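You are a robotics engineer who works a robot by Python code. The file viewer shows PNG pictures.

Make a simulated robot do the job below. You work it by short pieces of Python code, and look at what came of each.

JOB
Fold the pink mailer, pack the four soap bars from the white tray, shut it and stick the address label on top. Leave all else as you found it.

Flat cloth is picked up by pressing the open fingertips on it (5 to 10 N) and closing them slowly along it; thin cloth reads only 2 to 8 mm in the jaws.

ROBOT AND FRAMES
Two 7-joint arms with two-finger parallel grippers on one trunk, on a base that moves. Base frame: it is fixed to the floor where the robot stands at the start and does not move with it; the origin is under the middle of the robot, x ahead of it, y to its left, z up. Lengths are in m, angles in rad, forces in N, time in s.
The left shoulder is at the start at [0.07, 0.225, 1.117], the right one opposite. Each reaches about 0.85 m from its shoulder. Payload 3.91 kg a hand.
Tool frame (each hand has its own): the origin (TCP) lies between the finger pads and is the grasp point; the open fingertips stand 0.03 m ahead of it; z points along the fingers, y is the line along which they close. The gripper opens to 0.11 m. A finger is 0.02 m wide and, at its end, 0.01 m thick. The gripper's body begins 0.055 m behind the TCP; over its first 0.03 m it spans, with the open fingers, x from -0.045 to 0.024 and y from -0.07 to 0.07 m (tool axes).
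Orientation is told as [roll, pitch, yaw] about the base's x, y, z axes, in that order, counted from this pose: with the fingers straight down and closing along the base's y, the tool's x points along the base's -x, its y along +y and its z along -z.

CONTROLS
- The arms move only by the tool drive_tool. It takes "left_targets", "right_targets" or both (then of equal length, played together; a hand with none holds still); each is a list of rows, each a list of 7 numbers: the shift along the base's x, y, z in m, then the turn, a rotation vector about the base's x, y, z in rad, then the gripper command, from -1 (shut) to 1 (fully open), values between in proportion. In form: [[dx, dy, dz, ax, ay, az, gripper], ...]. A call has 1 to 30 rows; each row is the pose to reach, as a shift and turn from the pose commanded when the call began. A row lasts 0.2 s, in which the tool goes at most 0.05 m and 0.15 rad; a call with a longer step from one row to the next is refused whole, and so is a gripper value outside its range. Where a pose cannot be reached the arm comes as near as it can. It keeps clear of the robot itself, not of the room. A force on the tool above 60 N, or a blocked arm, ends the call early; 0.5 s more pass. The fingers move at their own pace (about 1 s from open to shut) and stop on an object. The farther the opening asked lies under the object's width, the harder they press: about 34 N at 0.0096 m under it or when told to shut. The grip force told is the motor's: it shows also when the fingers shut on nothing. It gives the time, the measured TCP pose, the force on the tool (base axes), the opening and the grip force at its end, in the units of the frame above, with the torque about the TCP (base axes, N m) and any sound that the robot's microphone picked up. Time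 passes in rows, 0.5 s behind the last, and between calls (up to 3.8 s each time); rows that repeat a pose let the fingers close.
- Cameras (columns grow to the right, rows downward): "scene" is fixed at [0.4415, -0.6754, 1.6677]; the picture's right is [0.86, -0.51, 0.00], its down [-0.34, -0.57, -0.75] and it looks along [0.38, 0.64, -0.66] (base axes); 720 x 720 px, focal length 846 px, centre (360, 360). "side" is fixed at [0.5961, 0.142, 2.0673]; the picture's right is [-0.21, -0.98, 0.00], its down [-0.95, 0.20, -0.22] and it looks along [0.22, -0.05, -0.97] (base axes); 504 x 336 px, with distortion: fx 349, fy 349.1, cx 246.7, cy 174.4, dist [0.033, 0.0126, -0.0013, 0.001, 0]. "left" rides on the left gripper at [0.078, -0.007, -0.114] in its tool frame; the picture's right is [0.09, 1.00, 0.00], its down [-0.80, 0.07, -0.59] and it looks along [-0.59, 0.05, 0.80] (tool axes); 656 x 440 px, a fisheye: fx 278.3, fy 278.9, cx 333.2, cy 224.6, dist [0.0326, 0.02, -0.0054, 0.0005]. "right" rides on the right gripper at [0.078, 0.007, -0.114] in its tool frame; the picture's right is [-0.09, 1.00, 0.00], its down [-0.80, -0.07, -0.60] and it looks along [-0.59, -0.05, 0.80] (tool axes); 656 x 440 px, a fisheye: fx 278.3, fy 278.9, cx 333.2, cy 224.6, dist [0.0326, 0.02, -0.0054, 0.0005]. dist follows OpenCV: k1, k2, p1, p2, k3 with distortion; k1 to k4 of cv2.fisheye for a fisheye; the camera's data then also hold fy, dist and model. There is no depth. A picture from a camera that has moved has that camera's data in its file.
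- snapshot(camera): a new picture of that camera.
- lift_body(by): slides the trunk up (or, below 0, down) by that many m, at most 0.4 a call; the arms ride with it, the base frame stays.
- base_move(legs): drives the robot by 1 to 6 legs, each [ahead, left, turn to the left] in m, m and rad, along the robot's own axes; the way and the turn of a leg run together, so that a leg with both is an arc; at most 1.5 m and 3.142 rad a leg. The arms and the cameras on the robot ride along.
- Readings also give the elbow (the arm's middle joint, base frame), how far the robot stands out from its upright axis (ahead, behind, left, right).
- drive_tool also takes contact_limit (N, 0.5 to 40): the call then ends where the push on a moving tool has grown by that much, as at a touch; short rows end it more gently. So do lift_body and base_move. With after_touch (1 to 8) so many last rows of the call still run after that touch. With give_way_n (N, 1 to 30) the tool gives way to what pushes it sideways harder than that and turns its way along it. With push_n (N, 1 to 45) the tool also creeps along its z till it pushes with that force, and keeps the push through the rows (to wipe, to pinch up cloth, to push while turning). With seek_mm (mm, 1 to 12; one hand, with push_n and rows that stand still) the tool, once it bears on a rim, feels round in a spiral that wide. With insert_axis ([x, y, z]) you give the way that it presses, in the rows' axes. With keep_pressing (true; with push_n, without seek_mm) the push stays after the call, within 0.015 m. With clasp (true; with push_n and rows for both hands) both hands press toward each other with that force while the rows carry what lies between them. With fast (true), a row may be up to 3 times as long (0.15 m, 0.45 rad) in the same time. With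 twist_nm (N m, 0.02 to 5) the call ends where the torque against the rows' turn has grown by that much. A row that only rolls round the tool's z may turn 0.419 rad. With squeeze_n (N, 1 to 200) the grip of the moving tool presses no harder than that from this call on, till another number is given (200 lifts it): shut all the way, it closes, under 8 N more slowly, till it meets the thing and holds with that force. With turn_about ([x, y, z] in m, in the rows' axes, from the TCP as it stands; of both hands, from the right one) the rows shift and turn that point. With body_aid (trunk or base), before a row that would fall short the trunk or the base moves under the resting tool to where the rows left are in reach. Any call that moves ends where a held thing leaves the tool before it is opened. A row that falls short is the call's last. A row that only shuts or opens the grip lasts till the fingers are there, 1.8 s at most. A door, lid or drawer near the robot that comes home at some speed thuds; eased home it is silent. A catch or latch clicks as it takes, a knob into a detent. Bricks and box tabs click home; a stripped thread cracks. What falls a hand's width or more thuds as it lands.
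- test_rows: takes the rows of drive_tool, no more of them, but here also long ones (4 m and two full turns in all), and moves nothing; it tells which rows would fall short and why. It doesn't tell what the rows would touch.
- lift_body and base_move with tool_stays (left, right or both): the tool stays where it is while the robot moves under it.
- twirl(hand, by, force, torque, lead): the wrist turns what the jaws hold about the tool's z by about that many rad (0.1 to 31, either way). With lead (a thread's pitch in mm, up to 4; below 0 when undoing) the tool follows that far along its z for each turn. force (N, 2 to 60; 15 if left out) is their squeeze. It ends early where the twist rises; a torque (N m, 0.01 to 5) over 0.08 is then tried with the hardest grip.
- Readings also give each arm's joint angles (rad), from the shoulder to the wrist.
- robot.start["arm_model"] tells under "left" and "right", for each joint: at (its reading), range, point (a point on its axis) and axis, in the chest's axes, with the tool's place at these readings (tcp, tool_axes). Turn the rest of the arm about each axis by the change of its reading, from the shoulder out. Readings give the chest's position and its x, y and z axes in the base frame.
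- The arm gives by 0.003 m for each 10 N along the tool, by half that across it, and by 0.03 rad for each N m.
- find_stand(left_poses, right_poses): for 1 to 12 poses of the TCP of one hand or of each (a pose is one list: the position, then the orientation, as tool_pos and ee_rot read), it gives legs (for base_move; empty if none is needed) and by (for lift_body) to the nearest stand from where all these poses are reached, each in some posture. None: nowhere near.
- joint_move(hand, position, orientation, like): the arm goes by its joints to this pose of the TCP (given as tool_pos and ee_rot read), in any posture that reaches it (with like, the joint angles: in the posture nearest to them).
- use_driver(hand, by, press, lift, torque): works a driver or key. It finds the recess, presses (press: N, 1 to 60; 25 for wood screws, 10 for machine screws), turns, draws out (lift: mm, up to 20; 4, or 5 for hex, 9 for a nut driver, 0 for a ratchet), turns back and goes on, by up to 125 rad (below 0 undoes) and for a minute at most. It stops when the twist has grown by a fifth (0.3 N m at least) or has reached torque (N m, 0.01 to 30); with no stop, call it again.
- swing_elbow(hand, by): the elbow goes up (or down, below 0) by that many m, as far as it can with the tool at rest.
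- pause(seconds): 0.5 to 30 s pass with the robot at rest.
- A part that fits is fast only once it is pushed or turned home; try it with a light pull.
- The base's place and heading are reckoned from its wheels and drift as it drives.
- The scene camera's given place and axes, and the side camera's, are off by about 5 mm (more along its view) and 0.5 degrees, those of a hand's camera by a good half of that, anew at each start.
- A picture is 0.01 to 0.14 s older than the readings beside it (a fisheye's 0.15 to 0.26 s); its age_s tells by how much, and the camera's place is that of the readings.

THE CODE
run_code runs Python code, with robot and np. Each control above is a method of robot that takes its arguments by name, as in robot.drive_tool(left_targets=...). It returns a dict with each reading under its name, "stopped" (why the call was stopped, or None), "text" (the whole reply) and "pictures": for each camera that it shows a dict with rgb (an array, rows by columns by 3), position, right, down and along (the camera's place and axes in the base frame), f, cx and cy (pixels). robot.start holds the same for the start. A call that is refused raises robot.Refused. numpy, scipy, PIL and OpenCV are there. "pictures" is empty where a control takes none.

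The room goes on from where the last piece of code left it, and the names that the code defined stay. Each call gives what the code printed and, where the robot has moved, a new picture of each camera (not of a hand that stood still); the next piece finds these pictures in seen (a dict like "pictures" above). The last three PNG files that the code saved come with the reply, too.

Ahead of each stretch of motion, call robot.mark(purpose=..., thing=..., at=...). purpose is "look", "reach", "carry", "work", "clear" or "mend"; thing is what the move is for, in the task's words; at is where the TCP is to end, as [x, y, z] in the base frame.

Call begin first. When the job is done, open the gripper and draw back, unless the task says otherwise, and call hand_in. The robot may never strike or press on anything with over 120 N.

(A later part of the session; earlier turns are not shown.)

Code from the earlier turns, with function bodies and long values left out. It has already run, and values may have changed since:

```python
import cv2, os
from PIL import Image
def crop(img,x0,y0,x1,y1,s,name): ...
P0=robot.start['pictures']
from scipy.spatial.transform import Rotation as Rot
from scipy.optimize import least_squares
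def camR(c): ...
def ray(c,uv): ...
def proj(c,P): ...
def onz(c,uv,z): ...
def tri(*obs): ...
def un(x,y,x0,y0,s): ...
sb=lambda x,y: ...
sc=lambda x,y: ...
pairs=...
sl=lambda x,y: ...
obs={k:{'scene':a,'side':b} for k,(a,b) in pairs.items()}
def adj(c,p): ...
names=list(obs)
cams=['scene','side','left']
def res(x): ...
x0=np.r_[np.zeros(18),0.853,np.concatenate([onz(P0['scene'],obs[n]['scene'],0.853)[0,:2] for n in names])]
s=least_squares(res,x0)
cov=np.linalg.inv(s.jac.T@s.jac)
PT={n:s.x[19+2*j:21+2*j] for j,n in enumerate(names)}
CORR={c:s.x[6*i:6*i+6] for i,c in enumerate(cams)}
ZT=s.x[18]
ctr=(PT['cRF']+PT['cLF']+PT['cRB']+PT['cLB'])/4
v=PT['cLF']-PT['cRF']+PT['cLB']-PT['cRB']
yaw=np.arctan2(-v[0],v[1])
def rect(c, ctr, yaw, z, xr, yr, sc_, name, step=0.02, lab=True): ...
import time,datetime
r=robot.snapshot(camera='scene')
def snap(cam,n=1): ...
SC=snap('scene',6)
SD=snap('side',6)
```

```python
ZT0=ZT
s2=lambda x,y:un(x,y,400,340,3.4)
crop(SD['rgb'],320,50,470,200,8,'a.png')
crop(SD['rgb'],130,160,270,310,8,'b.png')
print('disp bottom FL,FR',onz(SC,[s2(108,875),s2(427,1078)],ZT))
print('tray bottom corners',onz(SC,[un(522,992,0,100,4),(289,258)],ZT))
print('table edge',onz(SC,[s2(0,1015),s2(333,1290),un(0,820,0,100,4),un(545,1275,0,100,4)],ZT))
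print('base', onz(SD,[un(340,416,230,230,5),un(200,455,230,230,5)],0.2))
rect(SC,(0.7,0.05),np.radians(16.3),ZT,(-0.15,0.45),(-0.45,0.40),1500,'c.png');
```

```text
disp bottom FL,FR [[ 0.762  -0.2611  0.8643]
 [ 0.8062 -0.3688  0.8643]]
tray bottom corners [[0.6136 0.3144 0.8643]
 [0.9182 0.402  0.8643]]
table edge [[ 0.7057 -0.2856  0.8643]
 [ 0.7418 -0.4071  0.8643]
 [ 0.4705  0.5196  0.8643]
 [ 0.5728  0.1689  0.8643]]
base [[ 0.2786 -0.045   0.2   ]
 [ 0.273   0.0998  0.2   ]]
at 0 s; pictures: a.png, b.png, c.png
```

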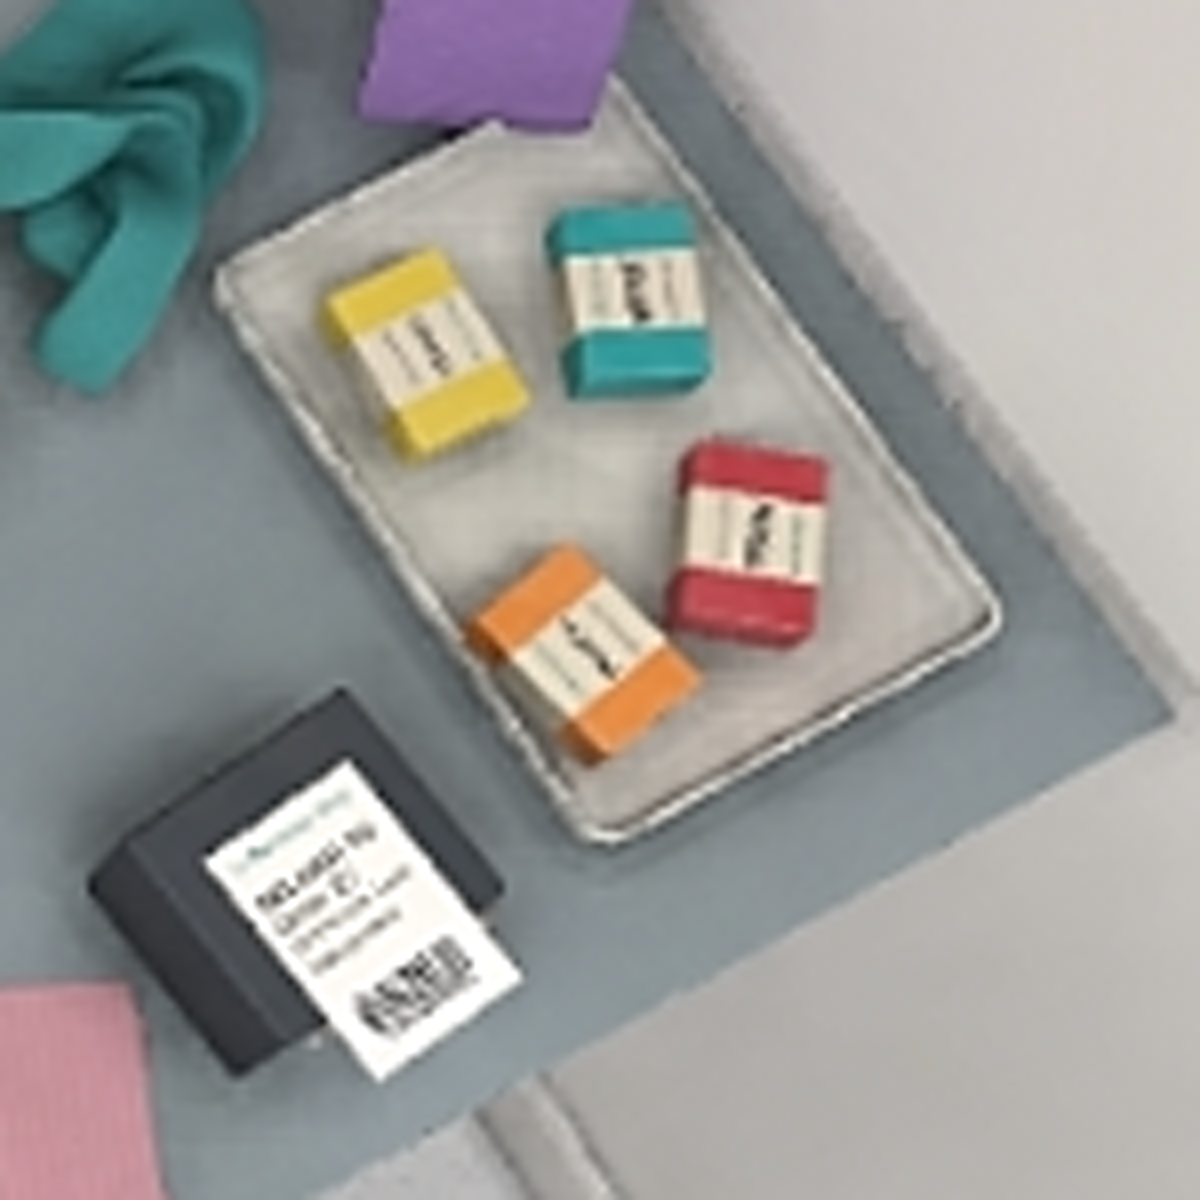

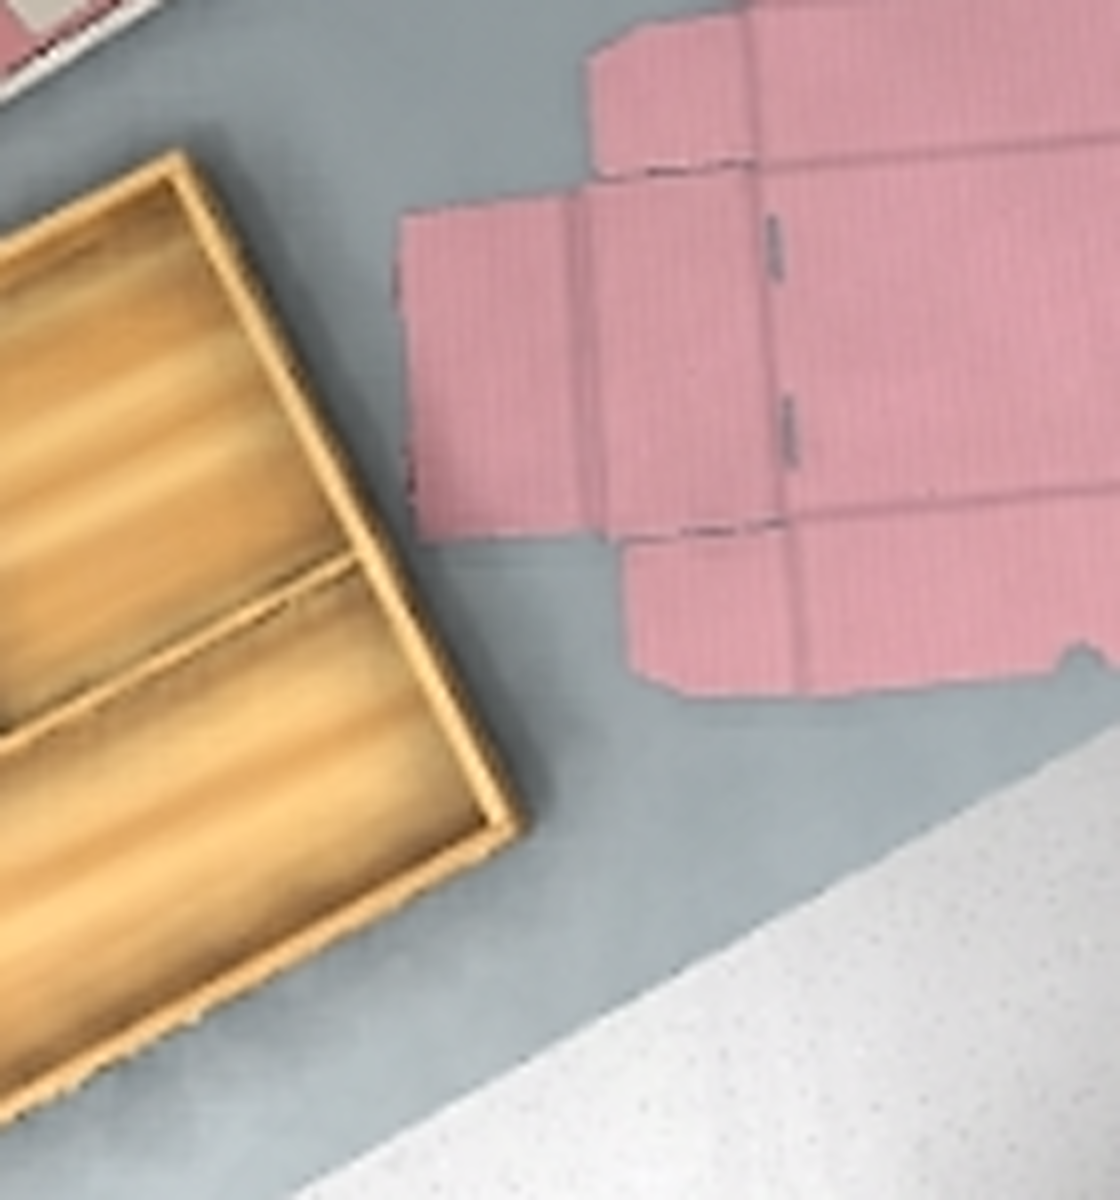

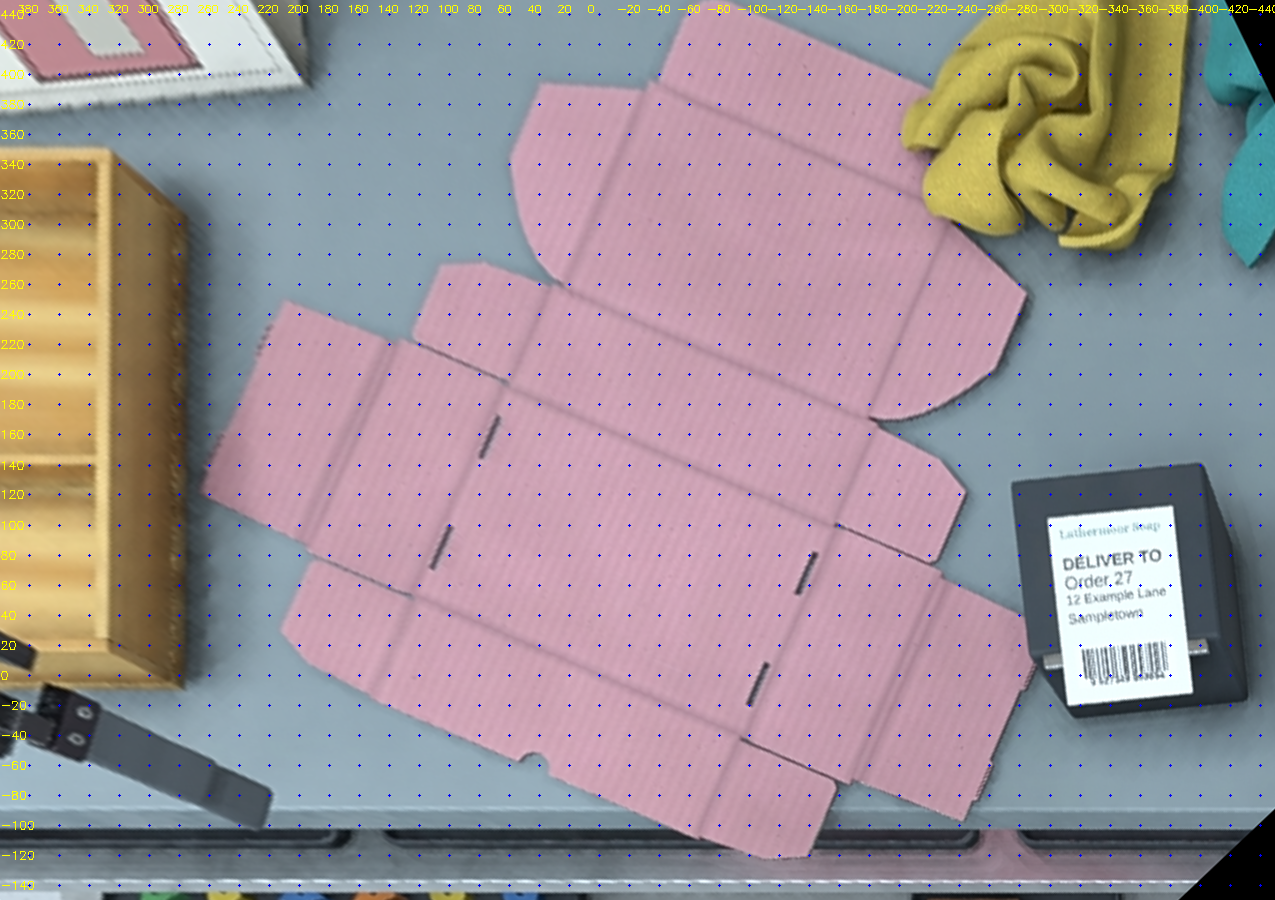

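```python
src=r'''
import numpy as np, cv2
from scipy.spatial.transform import Rotation as Rot, Slerp
from scipy.optimize import least_squares
D=np.radians
def Rx(a): return Rot.from_rotvec([a,0,0]).as_matrix()
def Ry(a): return Rot.from_rotvec([0,a,0]).as_matrix()
def Rz(a): return Rot.from_rotvec([0,0,a]).as_matrix()
R0=np.diag([-1.,1,-1])
def e2R(e): return Rot.from_euler('xyz',e).as_matrix()@R0
def R2e(R): return Rot.from_matrix(R@R0).as_euler('xyz')
def nrm(v): v=np.array(v,float); return v/np.linalg.norm(v)
def ori(z,x):
    z=nrm(z); x=np.array(x,float); x=nrm(x-z*(x@z)); return np.c_[x,np.cross(z,x),z]
def rodr(a,t):
    K=np.array([[0,-a[2],a[1]],[a[2],0,-a[0]],[-a[1],a[0],0]]); return np.eye(3)+np.sin(t)*K+(1-np.cos(t))*K@K
class Arm:
    def __init__(s,m):
        s.q0=np.array(m['at']);s.lo,s.hi=np.array(m['range']).T;s.p=np.array(m['point']);s.a=np.array([nrm(a) for a in m['axis']])
        s.t=np.array(m['tcp']);U,_,V=np.linalg.svd(np.array(m['tool_axes']).T);s.R=U@V
    def fk(s,q):
        R=np.eye(3);t=np.zeros(3);P=[];A=[]
        for i in range(7):
            P.append(R@s.p[i]+t);A.append(R@s.a[i])
            Ri=rodr(s.a[i],q[i]-s.q0[i]); t=t+R@(s.p[i]-Ri@s.p[i]); R=R@Ri
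        return R@s.t+t,R@s.R,np.array(P),np.array(A)
    def ik(s,p,R,q,it=60):
        q=np.array(q,float)
        for k in range(it):
            t,Rt,P,A=s.fk(q); e=np.r_[p-t,0.25*Rot.from_matrix(R@Rt.T).as_rotvec()]
            if np.linalg.norm(e)<3e-4: break
            J=np.r_[np.cross(A,t-P).T,0.25*A.T]; free=np.ones(7,bool)
            for _ in range(3):
                Jf=J*free; dq=Jf.T@np.linalg.solve(Jf@Jf.T+2e-4*np.eye(6),e)
                bad=((q<=s.lo+0.02+1e-6)&(dq<0))|((q>=s.hi-0.02-1e-6)&(dq>0))
                if not bad.any(): break
                free&=~bad
            dq*=min(1,0.3/max(np.abs(dq).max(),1e-9)); q=np.clip(q+dq,s.lo+0.02,s.hi-0.02)
        return q,np.linalg.norm(e)
'''
open('lib1.py','w').write(src); exec(src)
ARM={h:Arm(robot.start['arm_model'][h]) for h in('left','right')}
YT=np.radians(16.3)
def T2B(u,t): return np.array([0.7,0.05])+Rz(YT)[:2,:2]@np.array([u,t])
def B2T(p): return (np.array(p)[...,:2]-np.array([0.7,0.05]))@Rz(YT)[:2,:2]
s3=lambda x,y:un(x,y,320,50,8)
print('disp BL, FL',B2T(onz(SD,[s3(88,886),s3(236,1078)],ZT)))
print('disp top BR',tri((SC,s2(624,712)),(SD,s3(343,688))),'FL',tri((SC,s2(120,747)),(SD,s3(292,1040))))
for n,a,b in[('BL',(314,605),(205,855)),('BR',(528,725),(347,759)),('FR',(339,995),(523,978)),('FL',(115,852),(381,1080))]:
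    p,e=tri((SC,s2(*a)),(SD,s3(*b)));print('label',n,p,B2T(p),e)
p,e=tri((SC,un(513,893,0,100,4)),(SD,un(514,826,130,160,8)));print('tray top',p,B2T(p),e)
print('robot',B2T([0,0]),'wall',B2T(onz(SD,[s3(1176,715)],ZT)))
def tipp(tip,R): return np.array(tip)/1000.-0.03*R[:,2]
def seq_test(h,poses,d,zc,yo=0,q=None,verbose=False):
    A=ARM[h]; q=A.q0 if q is None else q; out=[]; ch=np.array([-d,yo,zc])
    t,Rt,_,_=A.fk(q)
    for name,tip,R in poses:
        p=tipp(tip,R)-ch; n=int(max(np.linalg.norm(p-t)/0.04,Rot.from_matrix(R@Rt.T).magnitude()/0.15))+1
        sl_=Slerp([0,1],Rot.from_matrix([Rt,R])); w=0
        for k in range(1,n+1):
            q,e=A.ik(t+(p-t)*k/n,sl_(k/n).as_matrix(),q,25); w=max(w,e)
        t,Rt=p,R; out.append((name,round(w*1000),round(e*1000)))
        if verbose: print(name,round(w*1000),round(e*1000),q.round(2),(A.fk(q)[2][3]+ch).round(2))
    return out
X,Y,Z=np.eye(3)
Lp=[('dragstart',(205,50,0),Rz(D(-23))@R0),('dragend',(105,70,0),R0),('up',(100,100,60),R0),('hold',(-20,90,0),ori([0,-.7,-.7],[0,-1,1])),
 ('push0',(170,110,80),ori([0,-1,-.4],Z)),('push1',(25,110,110),ori([0,-1,-.4],Z)),('ear',(90,170,40),ori([0,-1,-1],Z)),('ear2',(30,95,40),ori([0,-1,-1],Z)),
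 ('side0',(-60,180,-15),ori([1,-.5,-.4],Z)),('side1',(0,125,130),ori([.3,-.6,-.7],[-1,0,0])),('side2',(0,100,15),R0)]
def Rp(s): return [('pinch',(-96,-50,0),ori(X,s*Y)),('swing',(40,-50,168),Ry(D(78))@ori(X,s*Y)),('pinch',(-96,-50,0),ori(X,s*Y)),('fold',(-66,-50,17),Ry(D(120))@ori(X,s*Y)),('f90',(-76,-50,20),Ry(D(90))@ori(X,s*Y))]
for d in(0.42,0.48,0.54):
  for zc in(0.15,0.25,0.35):
    print(d,zc,'L',[(n,a,b) for n,a,b in seq_test('left',Lp,d,zc) if a>2],'R-',[(n,a,b) for n,a,b in seq_test('right',Rp(-1),d,zc) if a>2],'R+',[(n,a,b) for n,a,b in seq_test('right',Rp(1),d,zc) if a>2])
```

```text
disp BL, FL [[ 0.0779 -0.3028]
 [-0.0269 -0.3133]]
disp top BR (array([ 0.9062, -0.3275,  0.93  ]), [array([ 0.2, -0.1]), array([-0. ,  0.1])]) FL (array([ 0.7626, -0.2616,  0.9342]), [array([ 0.4, -0.1]), array([-0. ,  0.1])])
label BL [ 0.8461 -0.2484  0.9349] [ 0.0565 -0.3274] [array([ 0.6, -0.2]), array([-0. ,  0.2])]
label BR [ 0.8745 -0.3184  0.9345] [ 0.0641 -0.4025] [array([-0.,  0.]), array([ 0., -0.])]
label FR [ 0.7686 -0.3622  0.9332] [-0.0499 -0.4149] [array([-0.6,  0.2]), array([ 0. , -0.2])]
label FL [ 0.7393 -0.2921  0.9352] [-0.0583 -0.3394] [array([-0.4,  0.1]), array([ 0. , -0.1])]
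tray top [0.6173 0.3125 0.9106] [-0.0057  0.2752] [array([-0.9,  0.2]), array([ 0. , -0.4])]
robot [-0.6859  0.1485] wall [[-0.0861 -0.763 ]]
0.42 0.15 L [('hold', 208, 203), ('push0', 213, 91), ('push1', 140, 128), ('ear', 203, 203), ('ear2', 241, 241), ('side0', 322, 118), ('side1', 114, 0)] R- [('pinch', 176, 154), ('swing', 268, 268), ('pinch', 229, 154), ('fold', 174, 60), ('f90', 49, 26)] R+ [('pinch', 248, 248), ('swing', 360, 360), ('pinch', 331, 248), ('fold', 397, 397), ('f90', 377, 321)]
0.42 0.25 L [('hold', 164, 164), ('push0', 159, 79), ('push1', 132, 132), ('ear', 122, 106), ('ear2', 179, 179), ('side0', 185, 53), ('side1', 47, 0)] R- [('pinch', 191, 171), ('swing', 248, 248), ('pinch', 217, 172), ('fold', 151, 62), ('f90', 50, 29)] R+ [('pinch', 245, 245), ('swing', 318, 318), ('pinch', 290, 245), ('fold', 358, 358), ('f90', 336, 280)]
0.42 0.35 L [('hold', 107, 107), ('push0', 107, 31), ('push1', 106, 106), ('ear', 100, 87), ('ear2', 126, 126), ('side0', 115, 16), ('side1', 3, 0)] R- [('pinch', 229, 209), ('swing', 172, 36), ('pinch', 209, 209), ('fold', 181, 87), ('f90', 74, 52)] R+ [('pinch', 265, 265), ('swing', 287, 287), ('pinch', 265, 265), ('fold', 335, 335), ('f90', 313, 258)]
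0.48 0.15 L [('dragstart', 46, 46), ('dragend', 18, 0), ('hold', 219, 219), ('push0', 187, 71), ('push1', 138, 138), ('ear', 158, 139), ('ear2', 222, 222), ('side0', 293, 149), ('side1', 129, 0)] R- [('pinch', 129, 99), ('swing', 278, 278), ('pinch', 237, 99), ('fold', 225, 85), ('f90', 71, 38)] R+ [('pinch', 132, 0), ('swing', 199, 153), ('pinch', 127, 80), ('fold', 244, 244), ('f90', 222, 155)]
0.48 0.25 L [('dragstart', 33, 33), ('hold', 152, 152), ('push0', 130, 43), ('push1', 103, 103), ('ear', 95, 73), ('ear2', 156, 156), ('side0', 282, 282), ('side1', 279, 0)] R- [('pinch', 152, 129), ('swing', 255, 255), ('pinch', 218, 130), ('fold', 107, 85), ('f90', 70, 38)] R+ [('pinch', 89, 0), ('swing', 151, 111), ('pinch', 114, 114), ('fold', 187, 187), ('f90', 165, 97)]
0.48 0.35 L [('dragstart', 34, 34), ('hold', 102, 102), ('push0', 94, 26), ('push1', 85, 85), ('ear', 76, 53), ('ear2', 106, 106), ('side0', 326, 326), ('side1', 313, 204), ('side2', 264, 130)] R- [('pinch', 182, 182), ('swing', 145, 51), ('pinch', 182, 182), ('fold', 156, 108), ('f90', 92, 60)] R+ [('pinch', 63, 0), ('swing', 131, 61), ('pinch', 138, 138), ('fold', 125, 125), ('f90', 103, 37)]
0.54 0.15 L [('dragstart', 91, 91), ('dragend', 64, 8), ('up', 17, 17), ('hold', 194, 194), ('push0', 166, 92), ('push1', 135, 135), ('ear', 138, 71), ('ear2', 140, 140), ('side0', 342, 342), ('side1', 288, 0)] R- [('pinch', 92, 53), ('swing', 297, 297), ('pinch', 257, 53), ('fold', 419, 419), ('f90', 382, 294)] R+ [('pinch', 125, 125), ('swing', 115, 115), ('pinch', 96, 58), ('fold', 228, 228), ('f90', 206, 143)]
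0.54 0.25 L [('dragstart', 85, 85), ('dragend', 54, 0), ('hold', 116, 116), ('push0', 106, 106), ('push1', 91, 91), ('ear', 63, 49), ('ear2', 94, 94), ('side0', 318, 318), ('side1', 301, 169), ('side2', 226, 0)] R- [('pinch', 106, 106), ('swing', 79, 79), ('pinch', 105, 105), ('fold', 113, 113), ('f90', 95, 53)] R+ [('pinch', 53, 0), ('swing', 103, 82), ('pinch', 92, 92), ('fold', 171, 171), ('f90', 150, 88)]
0.54 0.35 L [('dragstart', 84, 84), ('dragend', 55, 0), ('up', 8, 8), ('hold', 86, 86), ('push0', 68, 68), ('push1', 56, 56), ('ear', 40, 21), ('ear2', 67, 67), ('side0', 191, 191), ('side1', 189, 151), ('side2', 143, 80)] R- [('pinch', 171, 171), ('swing', 137, 72), ('pinch', 169, 169), ('fold', 147, 133), ('f90', 116, 75)] R+ [('pinch', 35, 0), ('swing', 83, 38), ('pinch', 113, 113), ('fold', 103, 103), ('f90', 90, 28)]
at 0 s; pictures: none, as the robot has not moved
```

```python
ST=robot.start
def mkrows(h,poses,g=1,st=None):
    st=st or ST; p0=np.array(st[h+'_tool_pos']);Rs=e2R(st[h+'_ee_rot'])
    return [list(map(float,np.r_[p-p0,Rot.from_matrix(R@Rs.T).as_rotvec(),g])) for p,R in poses]
def vtest(h,poses,d,zc,yo=0):
    ch=np.array(ST['chest position'])-np.array([-d,yo,zc])
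    r=robot.test_rows(**{h+'_targets':mkrows(h,[(tipp(t,R)+ch,R) for n,t,R in poses])}); return r
t0=time.time();r=vtest('left',Lp,0.48,0.4);print(r,time.time()-t0)
r=vtest('right',Rp(1),0.48,0.4);print(r['text'])
r=vtest('right',Rp(-1),0.48,0.4);print(r['text'])
rng=np.random.default_rng(0)
def allik(h,p,R,n=25):
    A=ARM[h];S=[]
    for i in range(n):
        q,e=A.ik(p,R,A.lo+(A.hi-A.lo)*rng.uniform(.1,.9,7),50)
        if e<1e-3:S.append(q)
    return np.array(S)
for h,PP in(('left',Lp),('right',Rp(1)),('right',Rp(-1))):
  for n,t,R in PP:
    S=allik(h,tipp(t,R)-np.array([-0.48,0,0.4]),R,16)
    if len(S): m=np.minimum(S-ARM[h].lo,ARM[h].hi-S).min(1); print(h,n,len(S),S[m.argmax()].round(2))
    else: print(h,n,0)
```

```text
{'stopped': None, 'text': 'left hand would fall short: row 1, 2, 4, 5, 6, 7, 8, 9, 10 (row 1: joint 3 at its end (1 is at the shoulder); short by 0.084 m and 0.087 rad; another posture of the arm reaches the last pose; with body_aid the robot looks for a place from which the rows are in reach)', 'left hand would fall short': 'row 1, 2, 4, 5, 6, 7, 8, 9, 10 (row 1: joint 3 at its end (1 is at the shoulder); short by 0.084 m and 0.087 rad; another posture of the arm reaches the last pose; with body_aid the robot looks for a place from which the rows are in reach)', 'pictures': {}} 1.335200548171997
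right hand would fall short: row 1, 2, 3, 4, 5 (row 1: joint 4 at its end (1 is at the shoulder); short by 0.353 m and 1.431 rad; another posture of the arm reaches the last pose; with body_aid the robot looks for a place from which the rows are in reach)
right hand would fall short: row 1, 2, 3, 4, 5 (row 1: joint 4, 5 at its end (1 is at the shoulder); short by 0.368 m and 1.501 rad; another posture of the arm reaches the last pose; with body_aid the robot looks for a place from which the rows are in reach)
left dragstart 0
left dragend 9 [ 1.53  0.09 -1.96  0.9  -1.24  0.21  2.42]
left up 5 [ 1.68  0.22 -1.96  1.1  -1.29  0.26  2.46]
left hold 1 [ 1.27  0.94 -1.78  1.68 -0.62  0.37 -2.38]
left push0 12 [ 1.32  0.48 -1.96  0.67 -0.03  1.25 -2.  ]
left push1 9 [ 1.13  1.02 -1.46  1.54 -0.62  0.81 -2.42]
left ear 5 [ 1.49  0.78 -1.94  1.22 -0.7   0.77 -2.47]
left ear2 6 [ 1.43  0.86 -1.85  1.56 -0.65  0.5  -2.32]
left side0 13 [-0.58  0.9  -0.41  2.04  0.24  0.   -2.61]
left side1 6 [ 0.86  1.17 -0.94  2.06 -0.94  0.02  2.42]
left side2 9 [ 1.41  0.47 -1.64  1.53 -1.42 -0.14  2.63]
right pinch 5 [-0.25  0.31 -1.17  1.66  1.23  0.21  1.81]
right swing 1 [ 1.81  0.37 -1.71  1.63 -1.45  0.03 -1.88]
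right pinch 8 [-0.42  0.23 -0.95  1.7   1.01  0.34  1.71]
right fold 0
right f90 3 [ 1.61  0.37 -1.91  1.82 -1.24 -0.04 -1.71]
right pinch 9 [-0.44  0.22 -0.93  1.7   0.99  0.35 -1.45]
right swing 3 [ 1.85  0.36 -1.75  1.64 -1.41  0.06  1.27]
right pinch 11 [-0.8  -0.22 -0.36  1.78  0.12  0.56 -1.91]
right fold 4 [ 1.8   0.   -2.43  1.32 -0.91  0.93  1.3 ]
right f90 4 [ 1.71  0.33 -2.03  1.84 -1.14  0.03  1.47]
at 0 s; pictures: scene, side
```

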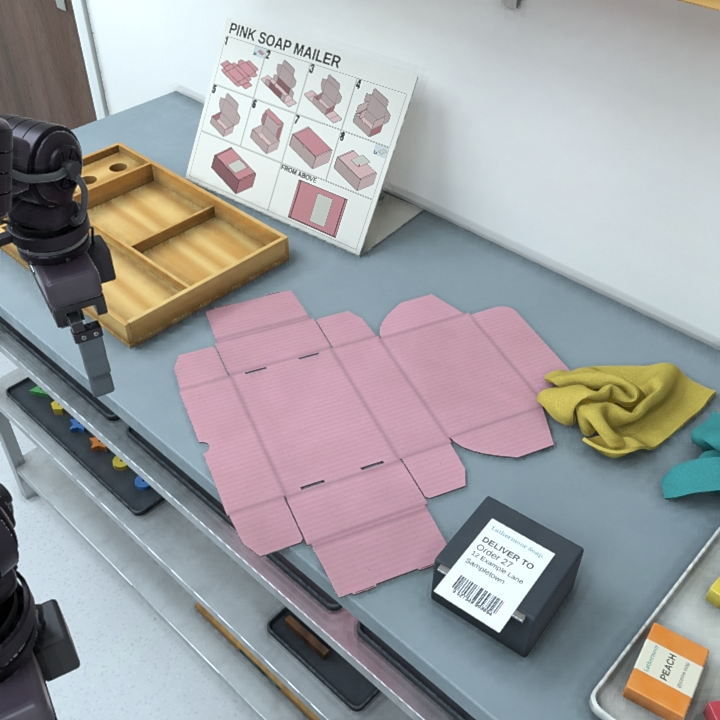

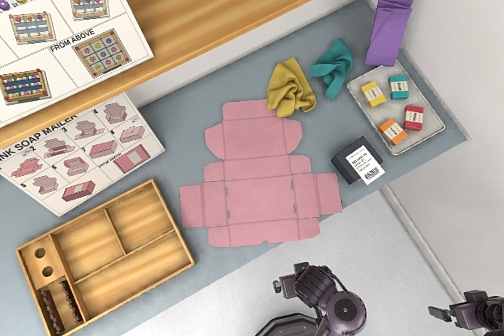

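```python
src2=r'''
def brod(a,t):
    K=np.array([[0,-a[2],a[1]],[a[2],0,-a[0]],[-a[1],a[0],0]]); return np.eye(3)+np.sin(t)[:,None,None]*K+(1-np.cos(t))[:,None,None]*(K@K)
def bfk(A,Q):
    n=len(Q);R=np.tile(np.eye(3),(n,1,1));t=np.zeros((n,3));P=np.zeros((n,7,3));AX=np.zeros((n,7,3))
    for i in range(7):
        P[:,i]=R@A.p[i]+t;AX[:,i]=R@A.a[i];Ri=brod(A.a[i],Q[:,i]-A.q0[i])
        t=t+np.einsum('nij,nj->ni',R,A.p[i]-Ri@A.p[i]);R=R@Ri
    return R@A.t+t,R@A.R,P,AX
def bik(A,p,R,Q,it=20,ns=0.05):
    Q=Q.copy();mid=(A.lo+A.hi)/2;hr=(A.hi-A.lo)/2
    for k in range(it):
        t,Rt,P,AX=bfk(A,Q);e=np.c_[p-t,0.25*Rot.from_matrix(R@Rt.transpose(0,2,1)).as_rotvec()]
        J=np.concatenate([np.cross(AX,t[:,None]-P),0.25*AX],2).transpose(0,2,1)
        u=(Q-mid)/hr; g=-ns*u**5*(k<it-4); free=np.ones_like(Q)
        for _ in range(2):
            Jf=J*free[:,None];gf=g*free
            dq=gf+np.einsum('nji,nj->ni',Jf,np.linalg.solve(Jf@Jf.transpose(0,2,1)+1e-4*np.eye(6),(e-np.einsum('nij,nj->ni',Jf,gf))[...,None])[...,0])
            free=free*~(((Q<=A.lo+0.0201)&(dq<0))|((Q>=A.hi-0.0201)&(dq>0)))
        dq*=np.minimum(1,0.3/np.maximum(np.abs(dq).max(1),1e-9))[:,None];Q=np.clip(Q+dq,A.lo+0.02,A.hi-0.02)
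    t,Rt,P,AX=bfk(A,Q);e=np.c_[p-t,0.25*Rot.from_matrix(R@Rt.transpose(0,2,1)).as_rotvec()]
    return Q,np.linalg.norm(e,axis=1)
def plan(h,poses,ch,Q=None,yaw=0,verbose=False,n0=40):
    A=ARM[h];Rc=Rz(yaw).T;loc=[(n,Rc@(tipp(t,R)-np.array(ch)),Rc@R) for n,t,R in poses]
    if Q is None:
        Q,e=bik(A,loc[0][1],loc[0][2],A.lo+(A.hi-A.lo)*np.random.default_rng(1).uniform(.1,.9,(n0,7)),60,0.15)
        Q=Q[e<max(e.min()*1.2,1e-3)][:12]; t,Rt=loc[0][1:]
    else: Q=np.atleast_2d(Q); t,Rt=A.fk(Q[0])[:2]
    E=[];QQ=[]
    for name,p,R in loc:
        n=int(max(np.linalg.norm(p-t)/0.05,Rot.from_matrix(R@Rt.T).magnitude()/0.2))+1
        s=Slerp([0,1],Rot.from_matrix([Rt,R]));w=np.zeros(len(Q))
        for k in range(1,n+1):
            Q,e=bik(A,t+(p-t)*k/n,s(k/n).as_matrix(),Q,10,0.15);w=np.maximum(w,e)
        t,Rt=p,R;E.append(w);QQ.append(Q)
    E=np.array(E);QQ=np.array(QQ);M=np.minimum(QQ-A.lo,A.hi-QQ).min(2)
    b=np.argmin(np.maximum(E,1e-3).sum(0)-0.001*M.min(0))
    if verbose:
        for i,(name,_,_) in enumerate(loc): print(name,round(E[i,b]*1000),QQ[i,b].round(2),'elbow',(Rz(yaw)@A.fk(QQ[i,b])[2][3]+ch).round(2))
    return [(loc[i][0],round(E[i,b]*1000)) for i in range(len(loc)) if E[i,b]>0.002],round(M[:,b].min(),2),QQ[:,b]
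def dirn(az,dn): return np.array([np.cos(D(dn))*np.cos(D(az)),np.cos(D(dn))*np.sin(D(az)),-np.sin(D(dn))])
def up(az,dn,roll=0): return Rz(D(az))@Ry(D(dn))@ori([1,0,0],[0,0,1])@Rz(D(roll))   # pointing at azimuth az, dn below level, camera on top
'''
open('lib2.py','w').write(src2); exec(src2)
Rp=[('under',(-125,-60,-20),up(25,30)),('swing',(-30,-60,160),up(25,20)),('via',(-30,-260,160),up(60,25)),('back0',(190,-200,70),up(90,20)),('back1',(190,-105,70),up(90,20)),('back2',(25,-105,125),up(85,20)),
 ('ear0',(95,-170,45),up(90,45)),('ear1',(30,-95,45),up(50,50)),('via',(-100,-220,100),up(40,45)),('front0',(-125,-80,-20),up(30,30)),('front1',(-55,-80,55),up(30,45)),('fear0',(-95,-170,45),up(45,50)),('fear1',(-30,-95,45),up(70,50)),
 ('side0',(-62,-200,-20),up(15,30)),('side1',(-10,-200,50),up(50,40)),('side2',(0,-130,130),up(70,45)),('side3',(0,-60,85),up(30,65)),('lock',(0,-116,10),up(0,72))]
mir=lambda PP:[(n,(t[0],-t[1],t[2]),np.diag([1,-1,1.])@R@np.diag([1,-1,1.])) for n,t,R in PP]
Lp=[('drag0',(183,94,0),Rz(D(-23))@Ry(D(-15))@R0),('drag1',(30,115,0),Ry(D(-15))@R0),('back',(120,60,0),R0),('fl',(0,60,70),R0),('hold',(10,60,0),Ry(D(-38))@R0),('hold2',(10,60,0),R0)]
for d in(0.44,0.48,0.52):
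  for zc in(0.25,0.33,0.41):
    print(d,zc,'L',plan('left',Lp,(-d,0,zc))[:2],'R',plan('right',Rp,(-d,0,zc))[:2],'L2',plan('left',mir(Rp[6:9]+Rp[11:]),(-d,0,zc))[:2])
plan('right',Rp,(-.48,0,.33),verbose=True);plan('left',Lp,(-.48,0,.33),verbose=True);plan('left',mir(Rp[6:9]+Rp[11:]),(-.48,0,.33),verbose=True);
```

```text
0.44 0.25 L ([('hold', 40), ('hold2', 33)], np.float64(0.02)) R ([('under', 40), ('swing', 74), ('via', 111), ('back0', 56), ('back1', 66), ('back2', 42), ('via', 45), ('front0', 84), ('front1', 68), ('fear0', 110), ('fear1', 17), ('side0', 103), ('side1', 30)], np.float64(0.02)) L2 ([('via', 47), ('fear0', 66), ('fear1', 22), ('side0', 45), ('side1', 39)], np.float64(0.02))
0.44 0.33 L ([('hold', 20), ('hold2', 14)], np.float64(0.02)) R ([('swing', 99), ('via', 56), ('via', 75), ('front0', 134), ('front1', 238), ('fear0', 130), ('fear1', 2)], np.float64(0.02)) L2 ([('via', 36), ('fear0', 124), ('fear1', 3)], np.float64(0.02))
0.44 0.41 L ([], np.float64(0.07)) R ([('via', 8), ('via', 12), ('front0', 18)], np.float64(0.02)) L2 ([('via', 14)], np.float64(0.02))
0.48 0.25 L ([('hold', 22), ('hold2', 13)], np.float64(0.02)) R ([('under', 23), ('swing', 156), ('via', 26), ('back0', 79), ('back1', 79), ('back2', 35), ('via', 18), ('front0', 54), ('front1', 94), ('fear0', 25), ('side0', 18), ('side1', 11)], np.float64(0.02)) L2 ([('via', 19), ('fear0', 17), ('side0', 19), ('side1', 12)], np.float64(0.02))
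0.48 0.33 L ([('hold', 2)], np.float64(0.02)) R ([('swing', 22), ('via', 23), ('via', 8), ('front0', 138), ('front1', 238), ('fear0', 141)], np.float64(0.02)) L2 ([('via', 9), ('fear0', 8)], np.float64(0.02))
0.48 0.41 L ([], np.float64(0.06)) R ([('back0', 22), ('back1', 12), ('back2', 72)], np.float64(0.02)) L2 ([], np.float64(0.06))
0.52 0.25 L ([('hold', 2)], np.float64(0.02)) R ([('under', 3), ('swing', 157), ('back0', 16), ('back1', 15), ('front0', 91), ('front1', 18)], np.float64(0.02)) L2 ([], np.float64(0.04))
0.52 0.33 L ([], np.float64(0.07)) R ([('back0', 30), ('back1', 20), ('back2', 54)], np.float64(0.04)) L2 ([], np.float64(0.06))
0.52 0.41 L ([], np.float64(0.02)) R ([('back0', 59), ('back1', 47)], np.float64(0.17)) L2 ([], np.float64(0.17))
under 0 [ 0.09  0.97 -1.44  2.38  0.89 -0.61 -2.86] elbow [-0.39 -0.46  0.15]
swing 22 [ 1.91  0.87 -2.55  2.49  0.64 -0.97 -1.79] elbow [-0.22 -0.45  0.38]
via 23 [ 1.69  1.81 -1.8   2.1  -0.54  0.62 -2.03] elbow [-0.46 -0.52  0.32]
back0 0 [ 1.35  0.44 -1.93  0.31 -0.13  1.6  -2.06] elbow [-0.14 -0.33  0.26]
back1 0 [ 1.4   0.47 -1.91  0.65 -0.13  1.3  -2.  ] elbow [-0.14 -0.34  0.28]
back2 0 [ 1.5   1.17 -1.78  1.77 -0.33  0.77 -2.07] elbow [-0.28 -0.49  0.32]
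ear0 0 [ 1.66  0.83 -1.96  1.3  -0.78  0.81 -2.41] elbow [-0.2  -0.43  0.34]
ear1 0 [ 1.41  1.06 -1.6   2.05 -0.75 -0.18 -1.58] elbow [-0.25 -0.48  0.3 ]
via 8 [ 2.8   2.33 -2.51  2.49 -1.45 -0.15 -1.81] elbow [-0.46 -0.45  0.14]
front0 138 [ 2.15  2.55 -2.55  2.49 -0.86 -0.02 -2.35] elbow [-0.61 -0.4   0.18]
front1 238 [ 2.95  2.55 -2.55  2.49 -1.45 -0.52 -2.34] elbow [-0.44 -0.4   0.09]
fear0 141 [ 2.22  1.66 -2.55  2.49 -0.67 -0.22 -1.72] elbow [-0.42 -0.52  0.31]
fear1 0 [ 1.65  1.14 -1.89  2.12 -0.67  0.1  -1.83] elbow [-0.27 -0.49  0.34]
side0 0 [ 0.64  1.39 -1.78  2.34  0.71 -0.56 -2.24] elbow [-0.37 -0.52  0.27]
side1 0 [ 0.94  1.54 -1.28  2.17 -0.47  0.07 -1.9 ] elbow [-0.39 -0.52  0.32]
side2 0 [ 1.22  1.22 -1.13  2.04 -1.    0.26 -1.92] elbow [-0.3 -0.5  0.3]
side3 0 [ 1.61  0.7  -1.53  2.05 -1.31 -0.26 -0.78] elbow [-0.17 -0.4   0.34]
lock 0 [ 1.69  0.63 -1.85  1.96 -1.26 -0.28 -0.27] elbow [-0.16 -0.38  0.36]
drag0 0 [ 1.49  0.27 -1.59  0.92 -1.24 -0.1   1.8 ] elbow [-0.12  0.29  0.31]
drag1 0 [ 1.54  0.59 -1.68  1.76 -1.35 -0.29  2.73] elbow [-0.15  0.38  0.32]
back 0 [ 1.61  0.05 -1.86  0.82 -1.39  0.23  2.35] elbow [-0.11  0.22  0.34]
fl 0 [ 1.87  0.34 -1.86  1.62 -1.37  0.28  2.84] elbow [-0.14  0.31  0.41]
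hold 2 [ 1.29  0.5  -1.57  1.98 -1.45 -0.93  2.98] elbow [-0.15  0.35  0.26]
hold2 0 [ 1.64  0.34 -1.79  1.51 -1.38  0.08  2.75] elbow [-0.12  0.31  0.35]
ear0 0 [ 1.64  0.83 -1.91  1.3  -0.83  0.79 -2.44] elbow [-0.2   0.43  0.34]
ear1 0 [ 1.39  1.05 -1.58  2.05 -0.76 -0.19 -1.58] elbow [-0.25  0.48  0.3 ]
via 9 [ 2.81  2.32 -2.53  2.49 -1.45 -0.16 -1.8 ] elbow [-0.46  0.45  0.14]
fear0 8 [ 1.94  1.6  -2.24  2.49 -0.68 -0.24 -1.66] elbow [-0.4   0.53  0.32]
fear1 0 [ 1.58  1.14 -1.8   2.12 -0.71  0.08 -1.84] elbow [-0.27  0.49  0.33]
side0 0 [ 0.62  1.39 -1.76  2.34  0.72 -0.57 -2.25] elbow [-0.37  0.52  0.27]
side1 0 [ 0.93  1.53 -1.26  2.18 -0.48  0.06 -1.89] elbow [-0.39  0.53  0.32]
side2 0 [ 1.22  1.21 -1.12  2.04 -1.    0.25 -1.91] elbow [-0.3  0.5  0.3]
side3 0 [ 1.62  0.69 -1.54  2.04 -1.32 -0.26 -0.77] elbow [-0.17  0.4   0.34]
lock 0 [ 1.7   0.62 -1.86  1.96 -1.26 -0.28 -0.26] elbow [-0.16  0.39  0.36]
at 0 s; pictures: none, as the robot has not moved
```

```python
src3=r'''
from scipy.interpolate import PchipInterpolator
from scipy.spatial.transform import RotationSpline
LOG=[]
def upd(r,show=True):
    global ST
    ST=dict(ST); ST.update({k:v for k,v in r.items() if k not in('pictures',)}); LOG.append({k:v for k,v in r.items() if k!='pictures'})
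    if show:
        print('t',r.get('clock'),'stopped:',r.get('stopped'))
        known=('stopped','text','clock','pictures','trunk travel left (down, up)','robot x, y, heading','stands out','chest position','chest axes')
        for k,v in r.items():
            if k in known or any(k==h+s for h in('left','right') for s in('_tool_pos','_ee_rot','_ft_force','_ft_torque','_gripper_width','_grasp_force','_joint angles','_elbow')): continue
            print('  ',k,':',v)
        for h in('left','right'): 
            if h+'_tool_pos' in r: show_hand(h)
    return r
def w2b(p): return WO+WR@(np.array(p,float)/1000)
def b2w(p): return ((np.array(p,float)-WO)@WR)*1000
def hand(h):
    R=e2R(ST[h+'_ee_rot']); return b2w(np.array(ST[h+'_tool_pos'])+0.03*R[:,2]),WR.T@R
def show_hand(h):
    t,R=hand(h)
    print('  ',h,'tip',t.round(1),'z',R[:,2].round(2),'x',R[:,0].round(2),'F',(WR.T@np.array(ST[h+'_ft_force'])).round(1),'T',(WR.T@np.array(ST[h+'_ft_torque'])).round(2),'w',ST[h+'_gripper_width'],'gf',ST[h+'_grasp_force'],'q',np.round(ST[h+'_joint angles'],2))
def tcpb(t,R): return w2b(t)-0.03*(WR@R)[:,2]
def gcmd(w): return float(np.clip(w/55.-1,-1,1))
GW={'left':110,'right':110}
def dense(h,wps,start=None):
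    t0,R0_=start or hand(h); T=[np.array(t0,float)];RR=[R0_];G=[GW[h]]
    for w in wps:
        T.append(np.array(w[0],float));RR.append(RR[-1] if len(w)<2 or w[1] is None else w[1]);G.append(G[-1] if len(w)<3 else w[2])
    T=np.array(T);s=[0]
    for i in range(1,len(T)): s.append(s[-1]+max(np.linalg.norm(T[i]-T[i-1]),Rot.from_matrix(RR[i]@RR[i-1].T).magnitude()*300,0.5))
    s=np.array(s);u=np.linspace(0,s[-1],600)
    return PchipInterpolator(s,T)(u),Slerp(s,Rot.from_matrix(RR))(u).as_matrix(),np.interp(u,s,G)
def sample(h,wps,v=40,w=0.135,n=None,start=None,ease=True):
    T,RR,G=dense(h,wps,start);C=T-30*RR[:,:,2]
    dr=Rot.from_matrix(RR[1:]@RR[:-1].transpose(0,2,1)).magnitude()
    c=np.r_[0,np.cumsum(np.maximum.reduce([np.linalg.norm(np.diff(C,axis=0),axis=1)/v,np.linalg.norm(np.diff(T,axis=0),axis=1)/v,dr/w,np.full(len(dr),1e-6)]))]
    need=int(np.ceil(c[-1]+(1 if ease and c[-1]>2 else 0)))
    n=max(n or 0,need,1); st=np.ones(n)
    if ease and c[-1]>2: st[0]=st[-1]=0.5
    idx=np.interp(np.cumsum(st)/st.sum()*c[-1],c,np.arange(len(c))); out=[]
    for f in idx:
        i=min(int(f),len(c)-2);a=f-i
        out.append((T[i]*(1-a)+T[i+1]*a,Rot.from_rotvec(a*Rot.from_matrix(RR[i+1]@RR[i].T).as_rotvec()).as_matrix()@RR[i],G[i]*(1-a)+G[i+1]*a))
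    return out
def torows(S,ref):
    p0=tcpb(*ref);Rs=WR@ref[1];rows=[];prev=np.zeros(3)
    for t,R,g in S:
        rv=Rot.from_matrix(WR@R@Rs.T).as_rotvec();m=np.linalg.norm(rv)
        if m>1:
            alt=rv*(1-2*np.pi/m)
            if np.linalg.norm(alt-prev)<np.linalg.norm(rv-prev): rv=alt
        prev=rv;rows.append([float(x) for x in np.r_[tcpb(t,R)-p0,rv,gcmd(g)]])
    return rows
def mkpath(left=None,right=None,v=40,w=0.135,ease=True,n=None):
    W={h:x for h,x in(('left',left),('right',right)) if x}
    n=max(len(sample(h,x,v,w,n=n,ease=ease)) for h,x in W.items())
    return {h:sample(h,x,v,w,n=n,ease=ease) for h,x in W.items()}
def tst(S):
    for h in S:
        s=S[h]; k=int(np.ceil(len(s)/30)); s=s[::-1][::k][::-1]
        print(h,len(S[h]),'rows /',k,':',robot.test_rows(**{h+'_targets':torows(s,hand(h))})['text'])
def run(S,hold=0,show=True,**kw):
    S={h:list(s)+[s[-1]]*hold for h,s in S.items()}
    n=len(next(iter(S.values())));ref={h:hand(h) for h in S};k=int(np.ceil(n/30));m=int(np.ceil(n/k))
    for i in range(0,n,m):
        r=robot.drive_tool(**{h+'_targets':torows(S[h][i:i+m],ref[h]) for h in S},**kw)
        for h in S: e=S[h][i:i+m][-1];ref[h]=(e[0],e[1]);GW[h]=e[2]
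        upd(r,show)
        if r['stopped'] or any('short' in k_ for k_ in r): break
    return r
def mark(p,thing,tip,R): robot.mark(purpose=p,thing=thing,at=[float(x) for x in tcpb(tip,R).round(4)])
def leg_to(xy,hd):
    x,y,a=ST['robot x, y, heading'];d=Rz(-a)[:2,:2]@(np.array(xy)-[x,y]);th=hd-a
    V=np.eye(2) if abs(th)<1e-4 else np.array([[np.sin(th),np.cos(th)-1],[1-np.cos(th),np.sin(th)]])/th
    return [float(x) for x in np.r_[np.linalg.solve(V,d),th]]
'''
open('lib3.py','w').write(src3); exec(src3)
WO=np.r_[T2B(-0.044,-0.016),ZT-0.002]; WR=Rz(YT)
print(WO, b2w(np.r_[ctr,ZT]))
leg=leg_to(w2b((-500,0,0))[:2],YT); print(leg)
mark('reach','pink mailer',(190,90,2),R0)
upd(robot.lift_body(by=0.147),False)
r=upd(robot.base_move(legs=[leg])); print(r['text'])
```

```text
[0.6623 0.0223 0.8623] [120.2457  -0.5361   2.    ]
[0.16533032007727988, -0.14522777447125856, 0.2824886680750757]
t 4.7 stopped: None
   left tip [ 11.2  11.4 391.5] z [-0.  0. -1.] x [-1.    0.01  0.  ] F [ 0.1 -0.7  0.4] T [-0.04  0.01 -0.01] w 0.1101 gf 0.0 q [ 2.53 -0.09 -2.27  1.13 -1.46  1.16  2.49]
   right tip [-132.6 -359.9  387.9] z [-0.  0. -1.] x [-1.    0.01  0.  ] F [ 0.3  0.3 -1.2] T [ 0.01 -0.   -0.02] w 0.11 gf 0.0 q [ 0.09  2.53  0.25  1.91 -1.46  1.    2.05]
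clock: 4.7
left_tool_pos: [0.67, 0.0363, 1.2838]
left_ee_rot: [0.003, 0.004, 0.275]
left_ft_force: [0.3, -0.6, 0.4]
left_ft_torque: [-0.04, 0.0, -0.01]
left_gripper_width: 0.1101
left_grasp_force: 0.0
left_joint angles: [2.529, -0.093, -2.269, 1.133, -1.461, 1.164, 2.492]
left_elbow: [0.374, 0.1226, 1.5022]
right_tool_pos: [0.6361, -0.3604, 1.2802]
right_ee_rot: [0.002, 0.004, 0.276]
right_ft_force: [0.2, 0.4, -1.2]
right_ft_torque: [0.01, 0.0, -0.02]
right_gripper_width: 0.11
right_grasp_force: 0.0
right_joint angles: [0.086, 2.527, 0.246, 1.906, -1.463, 1.0, 2.051]
right_elbow: [0.3553, -0.479, 1.5105]
trunk travel left (down, up): [-0.759, 0.181]
robot x, y, heading: [0.1826, -0.1179, 0.278]
stands out: [0.565, 0.265, 0.284, 0.474]
chest position: [0.1876, -0.1214, 1.264]
chest axes: [[0.9624, 0.2717, -0.0044], [-0.2717, 0.9624, 0.0024], [0.0049, -0.0011, 1.0]]
at 5 s; pictures: scene, right, left, side
```

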